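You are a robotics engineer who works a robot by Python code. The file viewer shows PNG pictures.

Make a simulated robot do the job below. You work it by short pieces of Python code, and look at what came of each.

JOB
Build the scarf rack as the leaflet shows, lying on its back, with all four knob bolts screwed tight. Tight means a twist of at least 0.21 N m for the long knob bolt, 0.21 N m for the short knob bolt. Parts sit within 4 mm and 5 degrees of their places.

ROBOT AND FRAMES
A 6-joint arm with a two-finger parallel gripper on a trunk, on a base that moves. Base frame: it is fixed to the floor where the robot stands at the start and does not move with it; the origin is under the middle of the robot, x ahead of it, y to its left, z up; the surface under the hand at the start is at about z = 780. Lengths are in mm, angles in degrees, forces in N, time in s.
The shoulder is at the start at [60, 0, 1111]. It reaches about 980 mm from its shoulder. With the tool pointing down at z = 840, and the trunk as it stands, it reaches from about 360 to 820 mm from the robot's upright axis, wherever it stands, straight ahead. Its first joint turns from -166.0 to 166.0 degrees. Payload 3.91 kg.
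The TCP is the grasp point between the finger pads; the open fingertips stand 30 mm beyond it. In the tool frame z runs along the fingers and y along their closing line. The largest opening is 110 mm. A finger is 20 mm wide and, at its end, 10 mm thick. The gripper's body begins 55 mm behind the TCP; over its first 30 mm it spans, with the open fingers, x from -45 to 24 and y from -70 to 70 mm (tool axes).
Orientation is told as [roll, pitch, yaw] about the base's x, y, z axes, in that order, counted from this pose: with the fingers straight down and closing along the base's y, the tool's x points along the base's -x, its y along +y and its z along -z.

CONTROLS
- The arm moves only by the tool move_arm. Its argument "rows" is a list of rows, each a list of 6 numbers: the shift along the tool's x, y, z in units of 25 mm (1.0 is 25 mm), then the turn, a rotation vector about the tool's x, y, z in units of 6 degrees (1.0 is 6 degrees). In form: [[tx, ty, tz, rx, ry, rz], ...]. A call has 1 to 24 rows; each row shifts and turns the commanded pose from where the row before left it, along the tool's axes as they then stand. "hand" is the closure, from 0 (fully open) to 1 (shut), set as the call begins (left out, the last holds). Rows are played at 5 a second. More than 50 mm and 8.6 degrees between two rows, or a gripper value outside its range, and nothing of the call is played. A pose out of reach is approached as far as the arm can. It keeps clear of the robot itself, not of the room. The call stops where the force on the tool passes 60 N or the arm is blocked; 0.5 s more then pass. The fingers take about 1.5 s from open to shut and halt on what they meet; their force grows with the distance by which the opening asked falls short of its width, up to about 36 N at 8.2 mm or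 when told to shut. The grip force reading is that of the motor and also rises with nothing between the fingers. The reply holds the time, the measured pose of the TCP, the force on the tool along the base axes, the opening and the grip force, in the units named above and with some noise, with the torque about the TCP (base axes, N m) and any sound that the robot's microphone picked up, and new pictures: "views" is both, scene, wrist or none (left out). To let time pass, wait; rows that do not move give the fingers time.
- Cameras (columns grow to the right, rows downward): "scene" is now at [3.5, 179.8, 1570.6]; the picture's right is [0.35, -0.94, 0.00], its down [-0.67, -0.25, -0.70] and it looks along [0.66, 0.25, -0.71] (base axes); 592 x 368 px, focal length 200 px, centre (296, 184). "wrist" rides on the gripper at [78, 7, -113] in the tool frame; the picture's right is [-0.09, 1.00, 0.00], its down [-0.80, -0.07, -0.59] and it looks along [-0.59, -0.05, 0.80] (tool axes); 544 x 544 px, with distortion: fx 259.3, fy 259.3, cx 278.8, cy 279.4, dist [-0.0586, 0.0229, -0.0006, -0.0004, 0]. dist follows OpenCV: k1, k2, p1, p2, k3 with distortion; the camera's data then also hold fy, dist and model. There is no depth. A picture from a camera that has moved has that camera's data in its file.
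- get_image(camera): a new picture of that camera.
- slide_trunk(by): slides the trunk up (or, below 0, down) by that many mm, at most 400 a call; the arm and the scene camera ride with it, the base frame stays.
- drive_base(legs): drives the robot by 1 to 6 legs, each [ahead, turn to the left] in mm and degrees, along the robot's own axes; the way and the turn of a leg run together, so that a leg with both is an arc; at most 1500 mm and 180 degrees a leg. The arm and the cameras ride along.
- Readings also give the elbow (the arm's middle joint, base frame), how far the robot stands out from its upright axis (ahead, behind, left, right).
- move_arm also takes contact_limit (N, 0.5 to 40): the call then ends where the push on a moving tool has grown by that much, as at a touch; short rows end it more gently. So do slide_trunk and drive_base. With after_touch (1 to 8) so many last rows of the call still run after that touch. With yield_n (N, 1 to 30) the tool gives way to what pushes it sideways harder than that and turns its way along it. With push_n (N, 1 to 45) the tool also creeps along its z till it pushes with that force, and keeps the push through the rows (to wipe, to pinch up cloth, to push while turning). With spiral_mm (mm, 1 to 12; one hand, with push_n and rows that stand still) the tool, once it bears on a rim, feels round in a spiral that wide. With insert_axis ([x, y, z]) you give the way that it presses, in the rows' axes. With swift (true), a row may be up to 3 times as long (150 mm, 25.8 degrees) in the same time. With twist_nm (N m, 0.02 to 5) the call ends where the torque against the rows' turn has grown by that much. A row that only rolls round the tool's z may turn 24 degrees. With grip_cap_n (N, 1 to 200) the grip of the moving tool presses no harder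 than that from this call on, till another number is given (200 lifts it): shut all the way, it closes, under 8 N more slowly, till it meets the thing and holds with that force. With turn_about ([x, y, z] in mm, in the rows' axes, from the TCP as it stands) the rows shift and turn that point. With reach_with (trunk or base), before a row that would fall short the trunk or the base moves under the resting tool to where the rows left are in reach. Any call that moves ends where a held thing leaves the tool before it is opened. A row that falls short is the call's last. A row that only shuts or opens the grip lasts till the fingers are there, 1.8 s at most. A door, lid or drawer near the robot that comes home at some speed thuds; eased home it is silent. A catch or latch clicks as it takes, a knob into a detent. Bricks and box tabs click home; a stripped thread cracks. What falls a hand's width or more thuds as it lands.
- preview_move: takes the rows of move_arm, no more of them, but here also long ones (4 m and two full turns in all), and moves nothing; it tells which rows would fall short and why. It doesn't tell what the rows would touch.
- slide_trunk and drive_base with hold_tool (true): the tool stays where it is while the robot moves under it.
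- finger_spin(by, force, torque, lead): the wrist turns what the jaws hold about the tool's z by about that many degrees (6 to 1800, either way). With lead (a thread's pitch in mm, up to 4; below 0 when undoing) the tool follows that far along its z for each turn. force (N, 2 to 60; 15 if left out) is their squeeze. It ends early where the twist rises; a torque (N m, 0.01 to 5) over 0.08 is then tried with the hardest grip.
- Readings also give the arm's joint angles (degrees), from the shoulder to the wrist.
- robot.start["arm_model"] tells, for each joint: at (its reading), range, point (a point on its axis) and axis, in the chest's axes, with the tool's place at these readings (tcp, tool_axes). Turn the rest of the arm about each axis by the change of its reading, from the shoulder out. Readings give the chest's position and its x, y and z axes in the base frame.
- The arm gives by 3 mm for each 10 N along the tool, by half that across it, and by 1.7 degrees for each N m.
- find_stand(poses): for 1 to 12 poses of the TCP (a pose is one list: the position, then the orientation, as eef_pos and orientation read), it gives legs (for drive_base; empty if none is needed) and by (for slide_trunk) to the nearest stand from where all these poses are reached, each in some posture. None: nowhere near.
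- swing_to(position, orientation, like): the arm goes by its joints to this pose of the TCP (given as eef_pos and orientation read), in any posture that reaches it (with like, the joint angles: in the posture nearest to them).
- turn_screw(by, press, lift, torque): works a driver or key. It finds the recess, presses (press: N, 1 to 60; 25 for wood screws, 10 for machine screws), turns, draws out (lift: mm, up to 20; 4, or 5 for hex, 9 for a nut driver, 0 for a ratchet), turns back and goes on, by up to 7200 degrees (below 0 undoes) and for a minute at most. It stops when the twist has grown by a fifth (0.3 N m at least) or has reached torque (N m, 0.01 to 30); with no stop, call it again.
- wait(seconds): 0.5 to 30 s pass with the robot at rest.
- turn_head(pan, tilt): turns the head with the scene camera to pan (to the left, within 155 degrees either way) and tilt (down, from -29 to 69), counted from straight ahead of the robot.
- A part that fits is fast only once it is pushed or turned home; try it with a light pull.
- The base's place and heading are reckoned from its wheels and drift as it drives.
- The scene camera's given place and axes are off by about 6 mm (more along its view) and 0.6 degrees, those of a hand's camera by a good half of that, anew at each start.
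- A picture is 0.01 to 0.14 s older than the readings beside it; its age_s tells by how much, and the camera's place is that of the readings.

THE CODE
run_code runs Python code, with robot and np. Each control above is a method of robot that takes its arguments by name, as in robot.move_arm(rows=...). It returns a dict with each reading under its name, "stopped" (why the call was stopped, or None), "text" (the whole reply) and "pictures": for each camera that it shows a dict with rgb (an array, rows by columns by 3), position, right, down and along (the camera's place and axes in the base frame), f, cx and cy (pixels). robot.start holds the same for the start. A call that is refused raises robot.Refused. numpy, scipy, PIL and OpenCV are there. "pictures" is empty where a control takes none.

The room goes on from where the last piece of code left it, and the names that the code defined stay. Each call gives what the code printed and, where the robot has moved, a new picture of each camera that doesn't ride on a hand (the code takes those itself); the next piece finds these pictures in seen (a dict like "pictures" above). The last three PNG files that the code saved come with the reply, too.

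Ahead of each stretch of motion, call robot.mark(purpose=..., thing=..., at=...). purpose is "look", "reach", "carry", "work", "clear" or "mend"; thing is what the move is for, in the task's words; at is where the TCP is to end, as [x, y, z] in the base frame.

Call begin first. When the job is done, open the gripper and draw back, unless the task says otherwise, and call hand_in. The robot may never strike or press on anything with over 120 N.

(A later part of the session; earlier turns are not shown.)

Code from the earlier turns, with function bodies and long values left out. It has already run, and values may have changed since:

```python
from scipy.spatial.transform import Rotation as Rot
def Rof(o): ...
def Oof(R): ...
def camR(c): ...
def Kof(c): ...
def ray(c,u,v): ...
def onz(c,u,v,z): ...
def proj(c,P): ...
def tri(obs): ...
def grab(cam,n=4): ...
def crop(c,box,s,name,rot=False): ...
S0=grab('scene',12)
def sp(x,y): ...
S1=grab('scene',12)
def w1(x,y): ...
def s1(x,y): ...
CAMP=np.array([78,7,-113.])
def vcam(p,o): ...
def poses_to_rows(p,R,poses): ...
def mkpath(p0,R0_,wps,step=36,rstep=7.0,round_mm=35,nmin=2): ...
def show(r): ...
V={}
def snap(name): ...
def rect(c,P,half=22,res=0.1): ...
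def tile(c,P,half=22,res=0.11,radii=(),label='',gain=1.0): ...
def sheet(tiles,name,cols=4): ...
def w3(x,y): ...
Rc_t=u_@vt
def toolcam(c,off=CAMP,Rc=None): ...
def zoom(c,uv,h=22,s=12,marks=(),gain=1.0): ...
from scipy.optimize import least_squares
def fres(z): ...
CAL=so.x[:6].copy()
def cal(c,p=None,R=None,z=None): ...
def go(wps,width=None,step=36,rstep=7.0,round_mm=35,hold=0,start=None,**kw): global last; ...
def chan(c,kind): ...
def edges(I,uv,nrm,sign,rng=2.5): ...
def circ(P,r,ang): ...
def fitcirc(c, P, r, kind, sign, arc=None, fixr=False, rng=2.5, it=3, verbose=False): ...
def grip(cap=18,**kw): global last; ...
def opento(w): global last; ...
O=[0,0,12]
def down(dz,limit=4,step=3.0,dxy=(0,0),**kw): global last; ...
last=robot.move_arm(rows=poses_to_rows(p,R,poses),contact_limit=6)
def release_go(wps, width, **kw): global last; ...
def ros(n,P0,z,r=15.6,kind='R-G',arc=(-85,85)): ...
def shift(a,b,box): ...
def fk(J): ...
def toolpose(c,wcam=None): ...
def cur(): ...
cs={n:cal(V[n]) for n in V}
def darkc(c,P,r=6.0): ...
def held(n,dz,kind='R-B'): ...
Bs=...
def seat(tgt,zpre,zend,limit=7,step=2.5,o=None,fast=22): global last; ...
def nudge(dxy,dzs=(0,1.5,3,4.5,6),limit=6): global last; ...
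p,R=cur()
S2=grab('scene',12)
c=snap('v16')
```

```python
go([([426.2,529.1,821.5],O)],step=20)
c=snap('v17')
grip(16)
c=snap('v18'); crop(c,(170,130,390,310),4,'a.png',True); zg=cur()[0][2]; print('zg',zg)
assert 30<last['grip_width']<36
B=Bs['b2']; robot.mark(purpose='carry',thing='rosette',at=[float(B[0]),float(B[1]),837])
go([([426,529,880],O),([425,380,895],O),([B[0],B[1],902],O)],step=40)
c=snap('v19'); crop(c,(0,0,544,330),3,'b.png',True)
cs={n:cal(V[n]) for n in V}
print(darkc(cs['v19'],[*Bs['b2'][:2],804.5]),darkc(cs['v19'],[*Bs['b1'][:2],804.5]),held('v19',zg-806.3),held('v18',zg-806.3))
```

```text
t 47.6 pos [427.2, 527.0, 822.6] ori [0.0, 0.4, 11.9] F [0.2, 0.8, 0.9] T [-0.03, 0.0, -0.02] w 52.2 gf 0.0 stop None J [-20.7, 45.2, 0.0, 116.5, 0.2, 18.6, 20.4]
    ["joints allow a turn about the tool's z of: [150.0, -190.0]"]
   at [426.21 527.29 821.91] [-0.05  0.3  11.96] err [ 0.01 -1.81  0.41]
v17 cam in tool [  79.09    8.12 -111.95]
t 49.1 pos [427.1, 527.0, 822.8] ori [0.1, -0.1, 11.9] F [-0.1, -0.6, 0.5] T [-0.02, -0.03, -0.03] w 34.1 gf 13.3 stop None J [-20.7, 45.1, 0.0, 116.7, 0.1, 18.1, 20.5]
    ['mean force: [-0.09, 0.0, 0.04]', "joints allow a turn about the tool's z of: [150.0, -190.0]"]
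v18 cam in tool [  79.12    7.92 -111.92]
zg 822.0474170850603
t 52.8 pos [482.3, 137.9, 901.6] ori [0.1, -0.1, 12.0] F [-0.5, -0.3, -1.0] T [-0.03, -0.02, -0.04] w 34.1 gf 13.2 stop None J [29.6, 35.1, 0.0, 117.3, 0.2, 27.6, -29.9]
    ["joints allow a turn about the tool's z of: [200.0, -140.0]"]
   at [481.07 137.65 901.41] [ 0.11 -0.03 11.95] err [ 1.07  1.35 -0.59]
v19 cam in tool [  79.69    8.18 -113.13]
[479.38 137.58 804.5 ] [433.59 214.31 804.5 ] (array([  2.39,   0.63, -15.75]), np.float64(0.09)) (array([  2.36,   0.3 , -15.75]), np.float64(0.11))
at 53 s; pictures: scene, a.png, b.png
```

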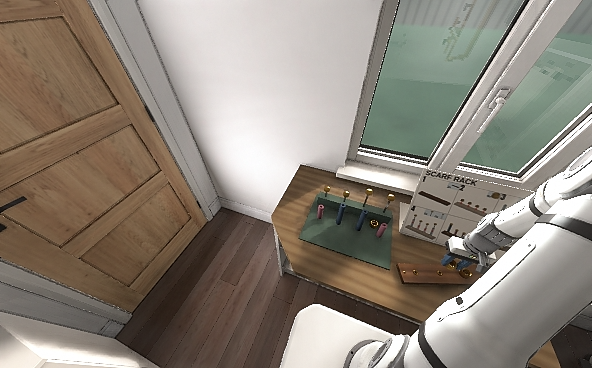

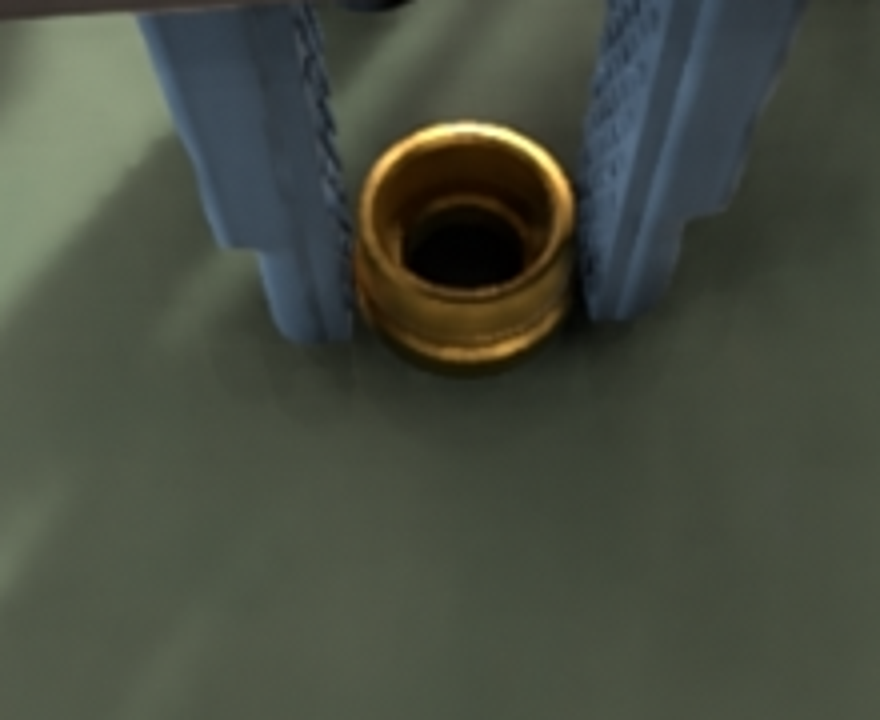

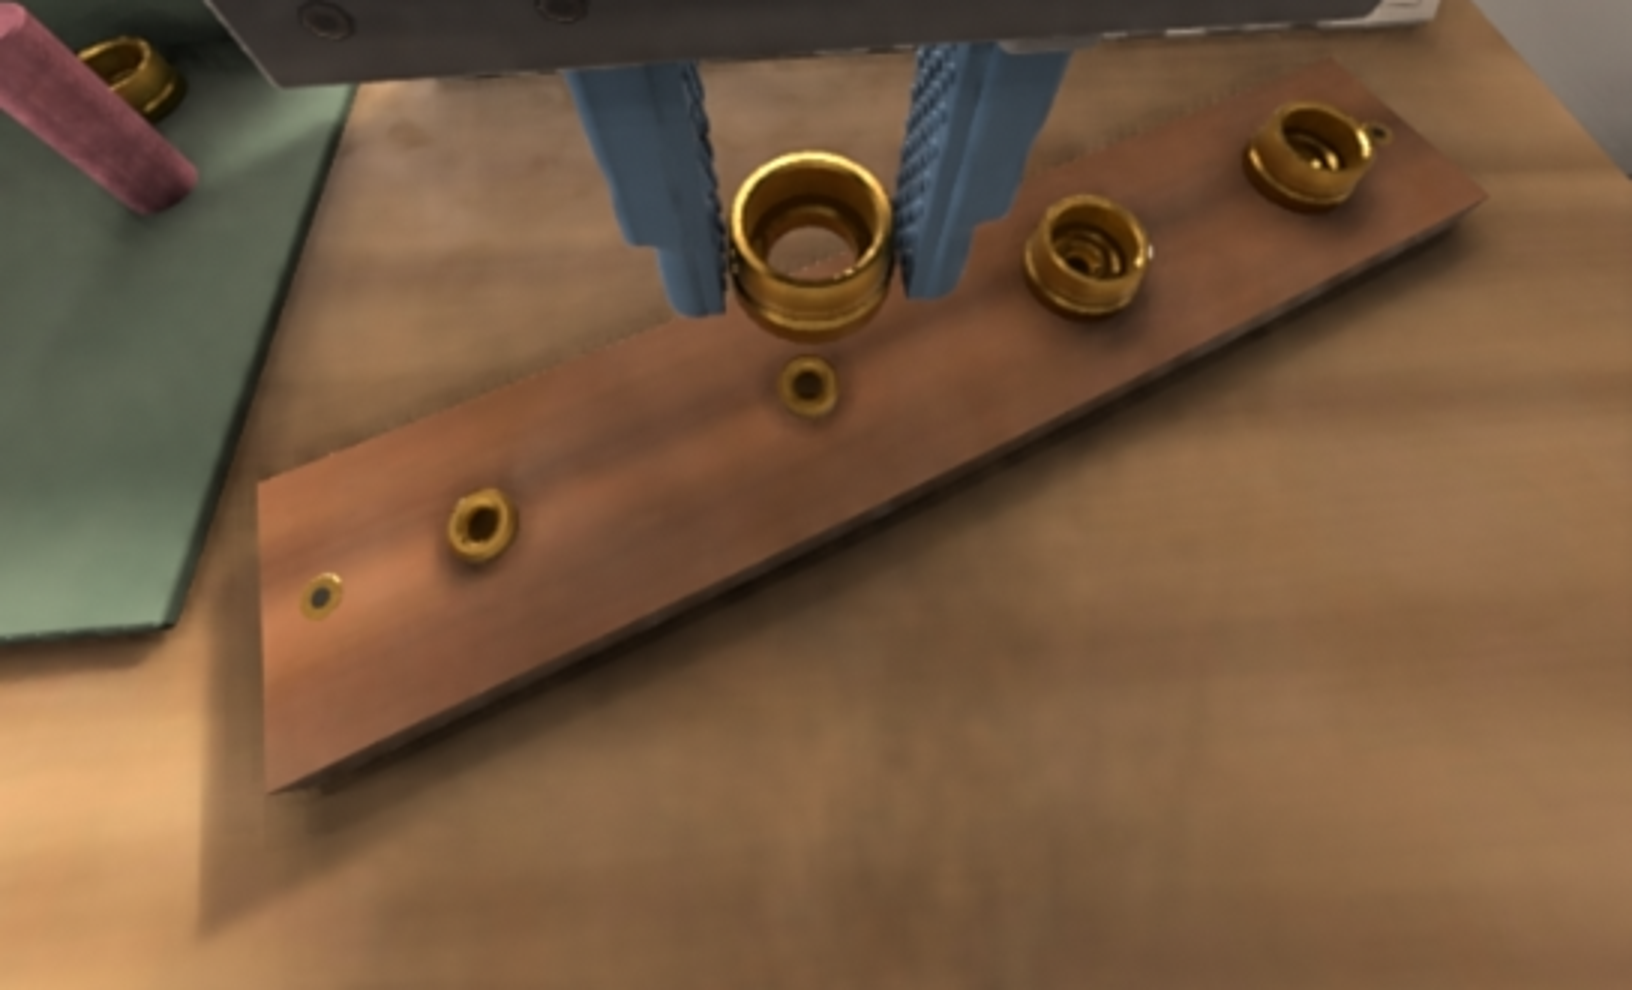

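```python
seat([477.4,136.9],848,829,limit=6)
c=snap('v20')
sheet([zoom(V[n],(272,242),h=38,s=9,gain=1.7)[::-1,::-1] for n in ('v19','v20')],'a.png',2)
```

```text
t 54.0 pos [477.7, 135.6, 847.2] ori [0.1, -0.1, 11.9] F [0.2, 0.1, -0.8] T [-0.01, 0.01, -0.02] w 34.1 gf 13.0 stop None J [30.0, 41.7, 0.0, 117.2, 0.2, 21.1, -30.3]
    ["joints allow a turn about the tool's z of: [200.0, -140.0]"]
   at [477.03 135.12 847.64] [ 0.09 -0.03 11.94] err [ 0.03 -1.78 -0.36]
   corr [0.37 1.78]
t 56.1 pos [477.4, 136.9, 836.3] ori [0.0, -0.3, 11.8] F [1.0, -0.4, 0.4] T [-0.01, -0.07, -0.02] w 34.1 gf 13.0 stop stopped in row 8: the force on the tool changed by as much as was asked; the commanded pose now lies on the row's line, as far along as the tool got J [29.8, 43.0, 0.0, 117.3, 0.2, 19.3, -30.1]
    ["joints allow a turn about the tool's z of: [200.0, -140.0]", "stopped in row 8: the force on the tool changed by as much as was asked; the commanded pose now lies on the row's line, as far along as the tool got"]
   at [476.78 136.62 836.68] [-0.12 -0.29 11.92]
v20 cam in tool [  79.25    7.08 -112.72]
at 56 s; pictures: scene, a.png
```

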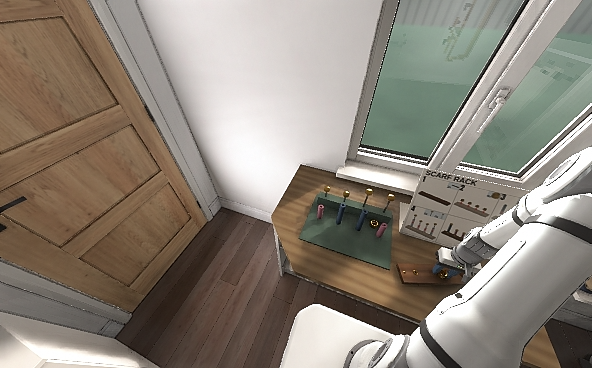

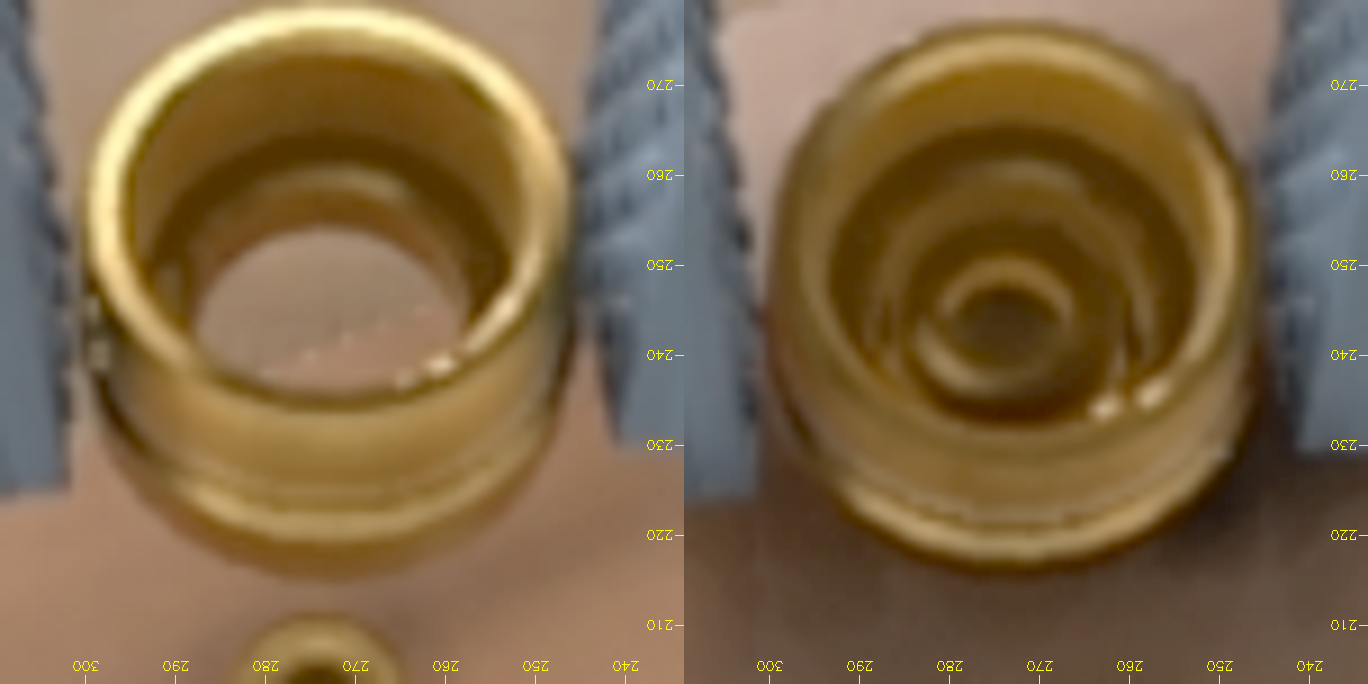

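```python
p,R=cur()
robot.mark(purpose='clear',thing='rosette',at=[float(p[0]),float(p[1]),870])
release_go([([p[0]+1,p[1],870],O)],48,step=25)
c=snap('v21'); crop(c,(0,0,544,330),3,'b.png',True)
cs['v21']=cal(c)
sheet([zoom(V[n],(273,222),h=34,s=10,gain=1.7)[::-1,::-1] for n in ('v8','v21')],'a.png',2)
print(ros('v21',(479.6,137),821.8,kind='G-B'),ros('v21',(526,59.5),821.8,kind='G-B'))
S3=grab('scene',12)
```

```text
t 57.7 pos [477.4, 135.8, 872.0] ori [0.1, 0.3, 12.0] F [-1.1, -0.6, 0.2] T [0.04, -0.01, 0.05] w 48.1 gf 0.0 stop None J [29.8, 38.8, 0.0, 117.5, 0.0, 24.0, -29.8]
    ["joints allow a turn about the tool's z of: [200.0, -140.0]"]
   at [476.6  136.27 870.82] [ 0.17  0.31 11.87] err [-1.17 -0.35  0.82]
v21 cam in tool [  79.9     8.47 -111.27]
(array([478.64, 136.21, 821.8 ]), np.float64(15.04), np.float64(0.15)) (array([525.48,  59.36, 821.8 ]), np.float64(14.15), np.float64(0.21))
at 58 s; pictures: scene, b.png, a.png
```

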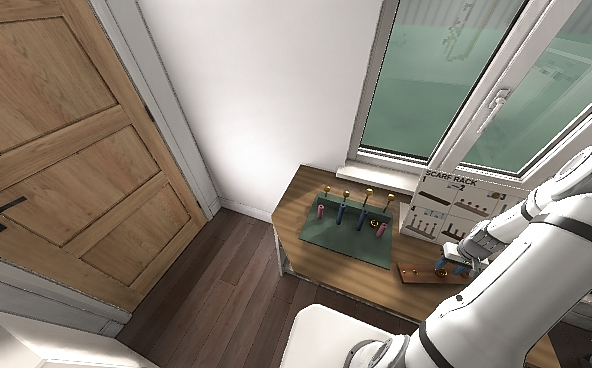

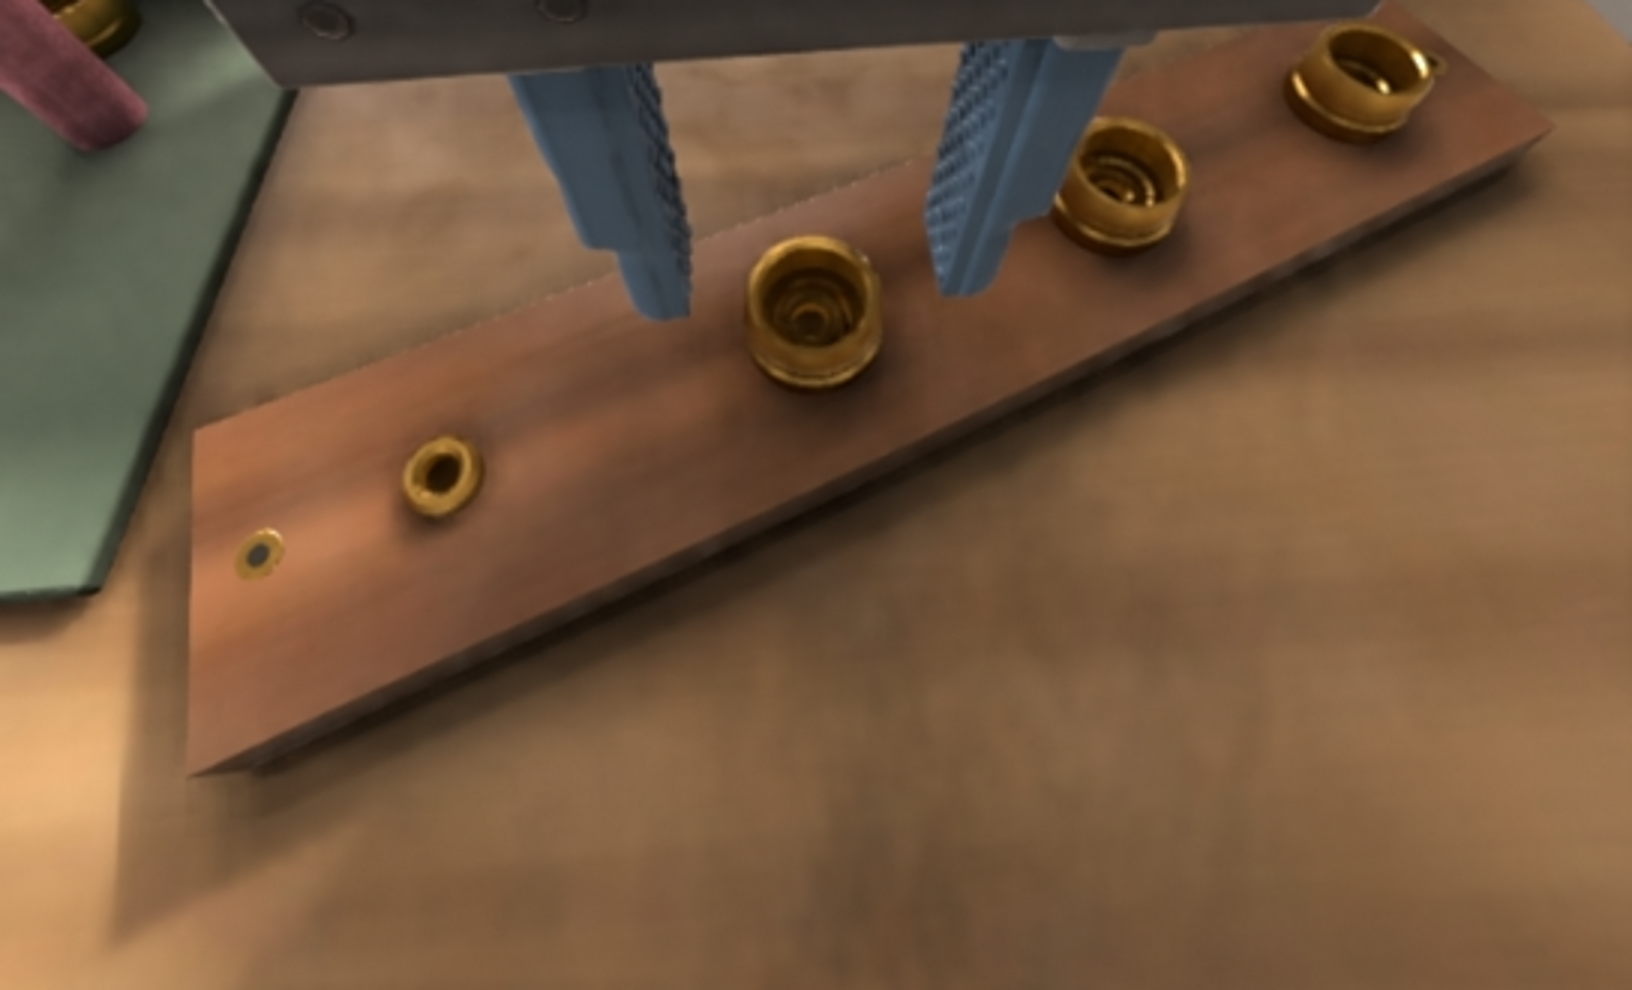

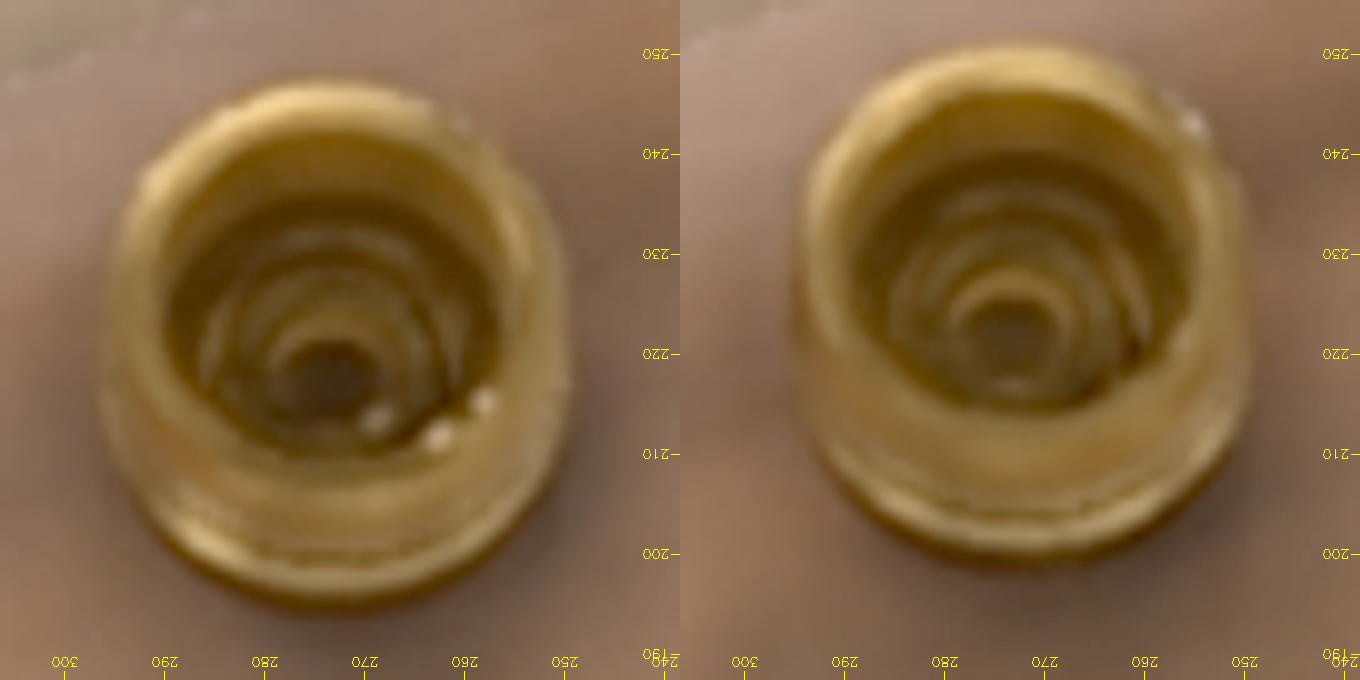

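```python
cs={n:cal(V[n]) for n in V}
print('r4',ros('v1',(565,412),806.5,arc=(-60,85)),ros('v2',(565,412),806.5,arc=(-10,120)))
print('p2top',*tri([(cs['v1'],*w1(388,645)),(cs['v2'],*w3(735,96)),(cs['v16'],*w1(963,408))]))
print('s1top',*tri([(cs['v1'],*w1(60,628)),(cs['v2'],*w3(12,12))]))
for z in (905,910,915): print(z,onz(cs['v1'],*w1(60,628),z),onz(cs['v1'],*w1(213,618),z))
print('m1',onz(cs['v16'],*w1(94,931),783.5))
print('holder front-bottom right',*tri([(cs['v1'],*w1(457,597)),(cs['v2'],*w3(821,78)),(cs['v12'],*w3(93,99))]))
crop(V['v1'],(300,215,420,330),10,'a.png',True)
crop(V['v1'],(420,215,544,330),10,'b.png',True)
crop(S3,(420,200,520,300),12,'c.png')
```

```text
Traceback (most recent call last):
  File "code34", line 3, in <module>
    print('r4',ros('v1',(565,412),806.5,arc=(-60,85)),ros('v2',(565,412),806.5,arc=(-10,120)))
                                                      ~~~^^^^^^^^^^^^^^^^^^^^^^^^^^^^^^^^^^^^
  File "code22", line 4, in ros
    P,rr,sd,ok=fitcirc(cs[n],[P0[0],P0[1],z],r,kind,-1,arc,rng=4); P,rr,sd,ok=fitcirc(cs[n],P,r,kind,-1,arc,rng=2); return P,round(rr,2),round(sd,2)
                                                                              ~~~~~~~^^^^^^^^^^^^^^^^^^^^^^^^^^^^^
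  File "code14", line 39, in fitcirc
    so=least_squares(f,[P[0],P[1],r],loss='soft_l1',f_scale=0.2); P[:2]=so.x[:2]; r=r if fixr else so.x[2]
  File "code14", line 38, in <lambda>
    f=lambda z:np.linalg.norm(Q-z[:2],axis=1)-(r if fixr else z[2])
                              ~^~~~~~
ValueError: operands could not be broadcast together with shapes (0,) (2,)
at 58 s; pictures: none, as the robot has not moved
```

```python
sheet([tile(cs[n],[564.5,412,806.5],26,0.1,(15.6,12.5),n,1.4) for n in ('v1','v2','v19')],'c.png',3)
print('p2top',*tri([(cs['v1'],*w1(388,645)),(cs['v2'],*w3(735,96)),(cs['v16'],*w1(963,408))]))
print('s1top',*tri([(cs['v1'],*w1(60,628)),(cs['v2'],*w3(12,12))]))
for z in (905,910,915): print(z,onz(cs['v1'],*w1(60,628),z),onz(cs['v1'],*w1(213,618),z))
print('m1',onz(cs['v16'],*w1(94,931),783.5))
print('holder front-bottom right',*tri([(cs['v1'],*w1(457,597)),(cs['v2'],*w3(821,78)),(cs['v12'],*w3(93,99))]))
crop(V['v1'],(300,215,420,330),10,'a.png',True)
crop(V['v1'],(420,215,544,330),10,'b.png',True)
```

```text
p2top [526.65 375.58 867.66] [array([0.7, 0.7]), array([-0.8, -0.6]), array([-0.2, -0.5])]
s1top [489.5  546.27 919.64] [array([ 0.9, -0.2]), array([-1.5,  0.1])]
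905 [494.9  561.05 905.  ] [513.55 471.09 905.  ]
910 [493.2 555.7 910. ] [511.51 467.37 910.  ]
915 [491.49 550.35 915.  ] [509.46 463.65 915.  ]
m1 [325.96 668.22 783.5 ]
holder front-bottom right [608.5  355.97 787.71] [array([0.4, 0.1]), array([-0.4, -0.3]), array([-0.1,  0.2])]
at 58 s; pictures: c.png, a.png, b.png
```

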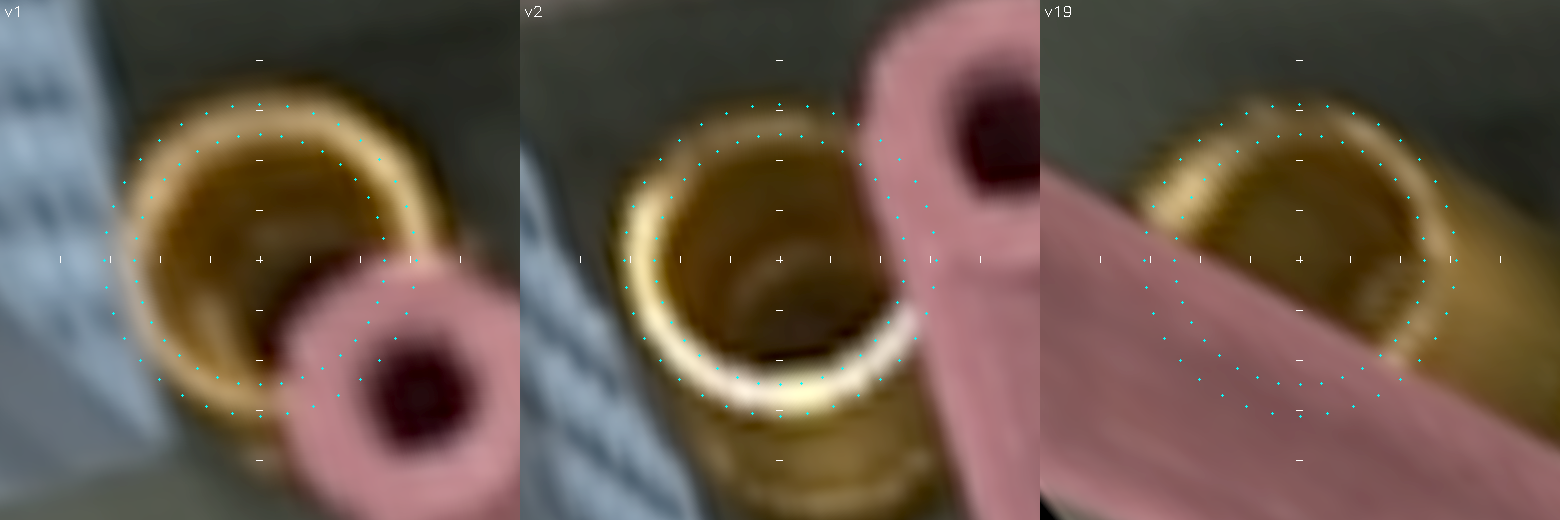

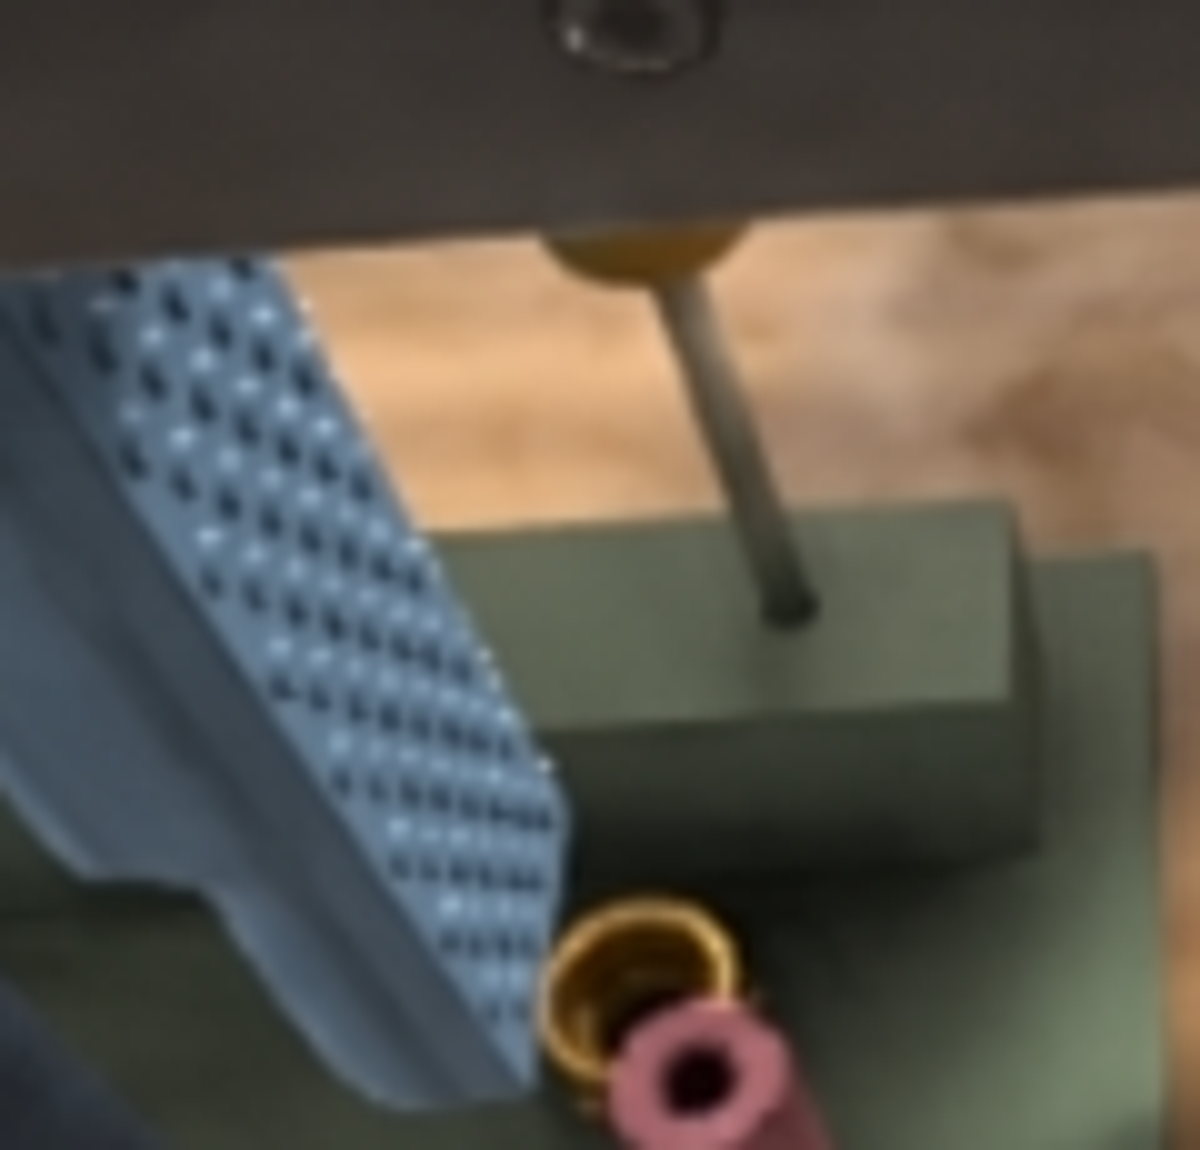

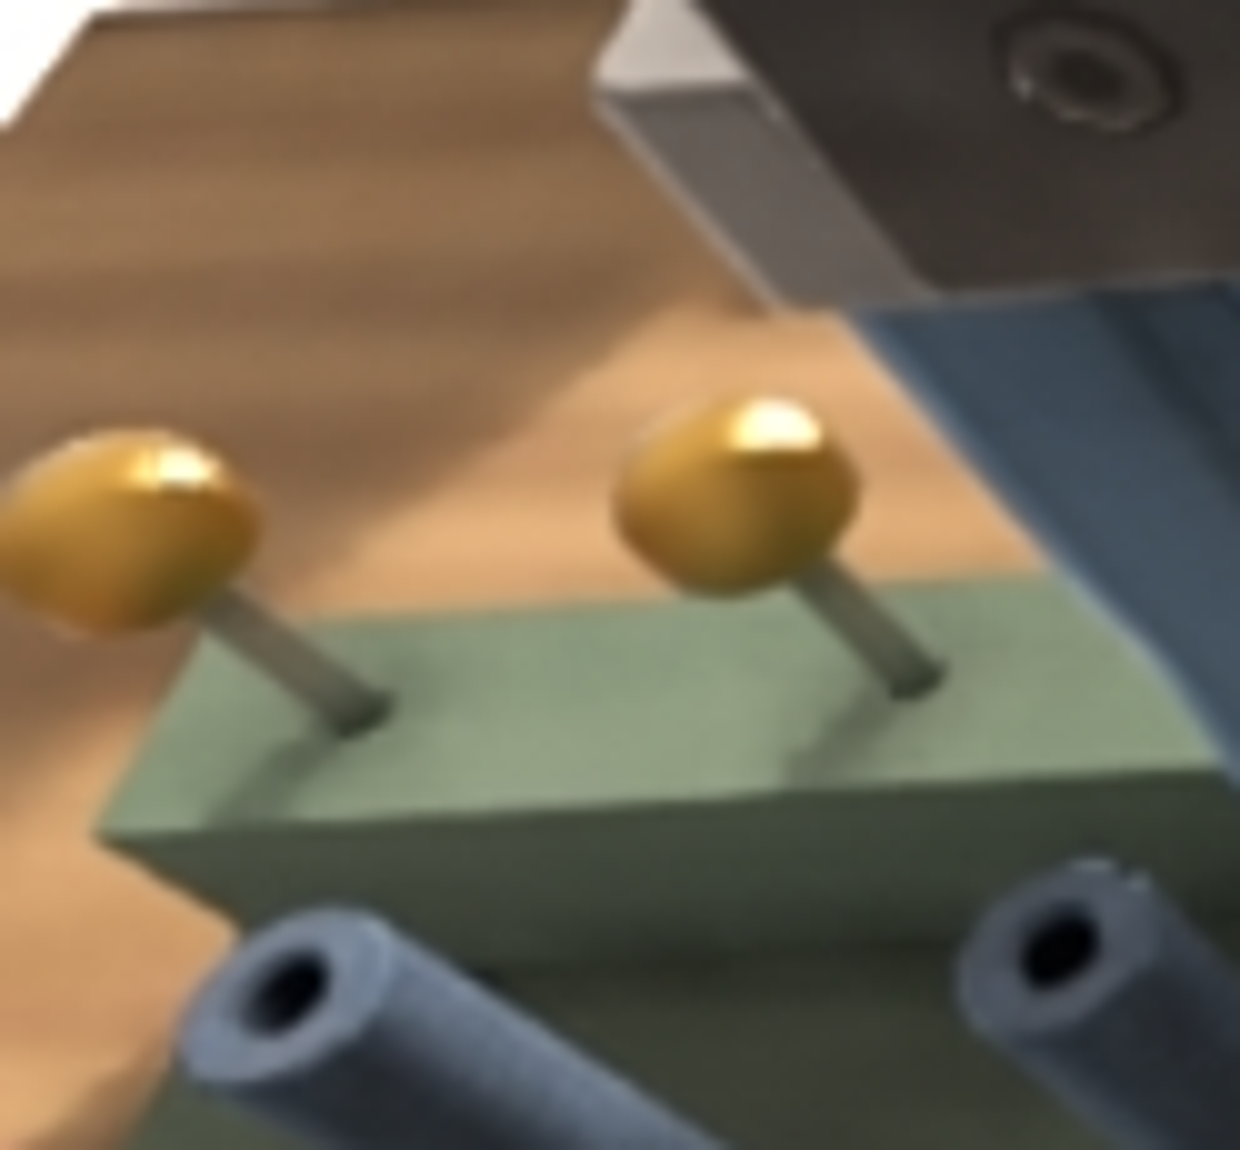

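```python
za=lambda x,y:(419.5-x/10,329.5-y/10); zb=lambda x,y:(543.5-x/10,329.5-y/10)
c=cs['v1']
print('bottom',onz(c,*za(1040,848),784))
for z in (825,830,835,840): print(z,'fr',onz(c,*za(1008,697),z),'br',onz(c,*za(1010,500),z),'k4',onz(c,*za(790,607),z),'k2',onz(c,*zb(917,678),z),'k1',onz(c,*zb(362,713),z),'fl',onz(c,*zb(95,835),z))
for z in (875,880,885,890): print(z,onz(c,*zb(735,497),z),onz(c,*zb(122,533),z))
# calibrate the scene pictures on known points
s2=lambda x,y:(295+x/12-.5,175+y/12-.5); s0=lambda x,y:(210+x/12-.5,165+y/12-.5)
KP=[([326,668.2,783.5],(42,760),(97,806)),([401,294.5,783.5],(1142,1138),(1113,952)),([493.3,555.7,910],(577,361),(535,343)),([511.3,466.7,910.5],(842,438),(769,370)),([527,376,867],(1069,598),(1020,487)),([475.3,645,867],(312,378),(329,402)),([427,529.3,806.5],(518,703),(549,670)),([564.7,412,806.5],(953,577),None)]
def pnp(c,pts):
    def mk(z):
        d=dict(c); d['right'],d['down'],d['along']=Rot.from_rotvec(np.radians(z[3:])).as_matrix()@camR(c); d['position']=c['position']+z[:3]; return d
    f=lambda z:np.concatenate([np.ravel([(proj(mk(z),P)[0]-uv)/0.3 for P,uv in pts]),z[:3]/12,z[3:]/0.8])
    so=least_squares(f,np.zeros(6)); print(so.x,np.round(so.fun[:-6]*.3,1)); return mk(so.x)
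S2c=pnp(S2,[(P,s2(*a)) for P,a,b in KP]); S0c=pnp(S0,[(P,s0(*b)) for P,a,b in KP if b])
for n,a,b,w in (('k1',(386,166),(400,188),zb(122,533)),('k2',(616,226),(617,213),zb(735,497)),('k3',(891,201),(828,149),None),('k4',(1153,268),(1059,175),za(640,190)),('h4',(1066,442),(1055,350),za(790,607)),('h3',(826,374),(841,325),None)):
    print(n,*tri([(S2c,*s2(*a)),(S0c,*s0(*b))]+([(c,*w)] if w else [])))
# gripper body seen from the wrist camera
tc=toolcam(V['v1'],CAMP+CAL[:3],Rot.from_rotvec(np.radians(CAL[3:])).as_matrix()@Rc_t)
def onplane(c,u,v,k,val): d=ray(c,u,v); return c['position']+d*(val-c['position'][k])/d[k]
for nm,xy in (('rail bottom L',(188,487)),('rail bottom R',(912,438))): print(nm,onplane(tc,*w1(*xy),2,-55))
for nm,xy in (('rail top L',(103,382)),('rail top R',(996,332)),('white L',(118,358)),('white L2',(0,195)),('white R',(1088,190))): print(nm,[onplane(tc,*w1(*xy),0,xx) for xx in (17,24)])
crop(S3,(425,205,505,295),14,'a.png'); crop(S0,(395,135,505,245),11,'b.png'); crop(S1,(395,135,505,245),11,'c.png')
```

```text
bottom [609.74 356.89 784.  ]
825 fr [614.68 358.39 825.  ] br [653.63 366.58 825.  ] k4 [627.39 398.25 825.  ] k2 [590.01 580.   825.  ] k1 [571.41 671.07 825.  ] fl [544.5  699.85 825.  ]
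830 fr [611.67 357.09 830.  ] br [650.07 365.17 830.  ] k4 [624.2  396.39 830.  ] k2 [587.35 575.59 830.  ] k1 [569.01 665.38 830.  ] fl [542.48 693.76 830.  ]
835 fr [608.66 355.79 835.  ] br [646.52 363.76 835.  ] k4 [621.02 394.53 835.  ] k2 [584.7  571.17 835.  ] k1 [566.62 659.69 835.  ] fl [540.46 687.66 835.  ]
840 fr [605.66 354.5  840.  ] br [642.97 362.35 840.  ] k4 [617.83 392.67 840.  ] k2 [582.04 566.76 840.  ] k1 [564.22 653.99 840.  ] fl [538.44 681.56 840.  ]
875 [590.23 581.16 875.  ] [572.16 672.32 875.  ]
880 [587.14 576.01 880.  ] [569.36 665.68 880.  ]
885 [584.04 570.86 885.  ] [566.55 659.03 885.  ]
890 [580.94 565.7  890.  ] [563.75 652.38 890.  ]
[-10.84   2.51  -4.59  -0.29  -0.73   0.23] [ 0.2  0.   0.1 -0.1 -0.3  0.5 -0.5  0.2  0.5  0.2 -0.1 -0.6  0.1 -0.3  0.  -0.1]
[-8.48 -8.4  -3.62 -0.41 -0.09 -0.17] [ 0.2  0.2 -0.2  0.1 -0.1  0.3  0.3  0.3 -0.  -0.2 -0.4 -0.6  0.2 -0.1]
k1 [568.8  662.17 885.39] [array([-0.1,  0.1]), array([0.2, 0.4]), array([1. , 1.6])]
k2 [586.13 572.41 886.26] [array([-0. ,  0.2]), array([0. , 0.3]), array([0.7, 1.8])]
k3 [605.   484.16 935.86] [array([0., 0.]), array([-0., -0.])]
k4 [621.66 395.46 935.22] [array([-0. ,  0.4]), array([-0.1,  0.1]), array([0.1, 1.8])]
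h4 [619.63 394.57 838.89] [array([-0. ,  0.2]), array([0.2, 0. ]), array([0.7, 0.7])]
h3 [600.41 482.66 841.79] [array([-0. ,  0.1]), array([ 0. , -0.1])]
rail bottom L [ 22.18  56.01 -55.  ]
rail bottom R [ 21.3 -56.2 -55. ]
rail top L [array([ 17.  ,  60.75, -70.4 ]), array([ 24.  ,  54.67, -75.27])]
rail top R [array([ 17.  , -61.39, -71.01]), array([ 24.  , -52.93, -75.81])]
white L [array([ 17.  ,  56.7 , -73.75]), array([ 24.  ,  51.11, -78.22])]
white L2 [array([ 17.  ,  56.27, -91.98]), array([ 24.  ,  50.73, -94.28])]
white R [array([ 17.  , -58.27, -88.68]), array([ 24.  , -50.18, -91.38])]
at 58 s; pictures: a.png, b.png, c.png
```

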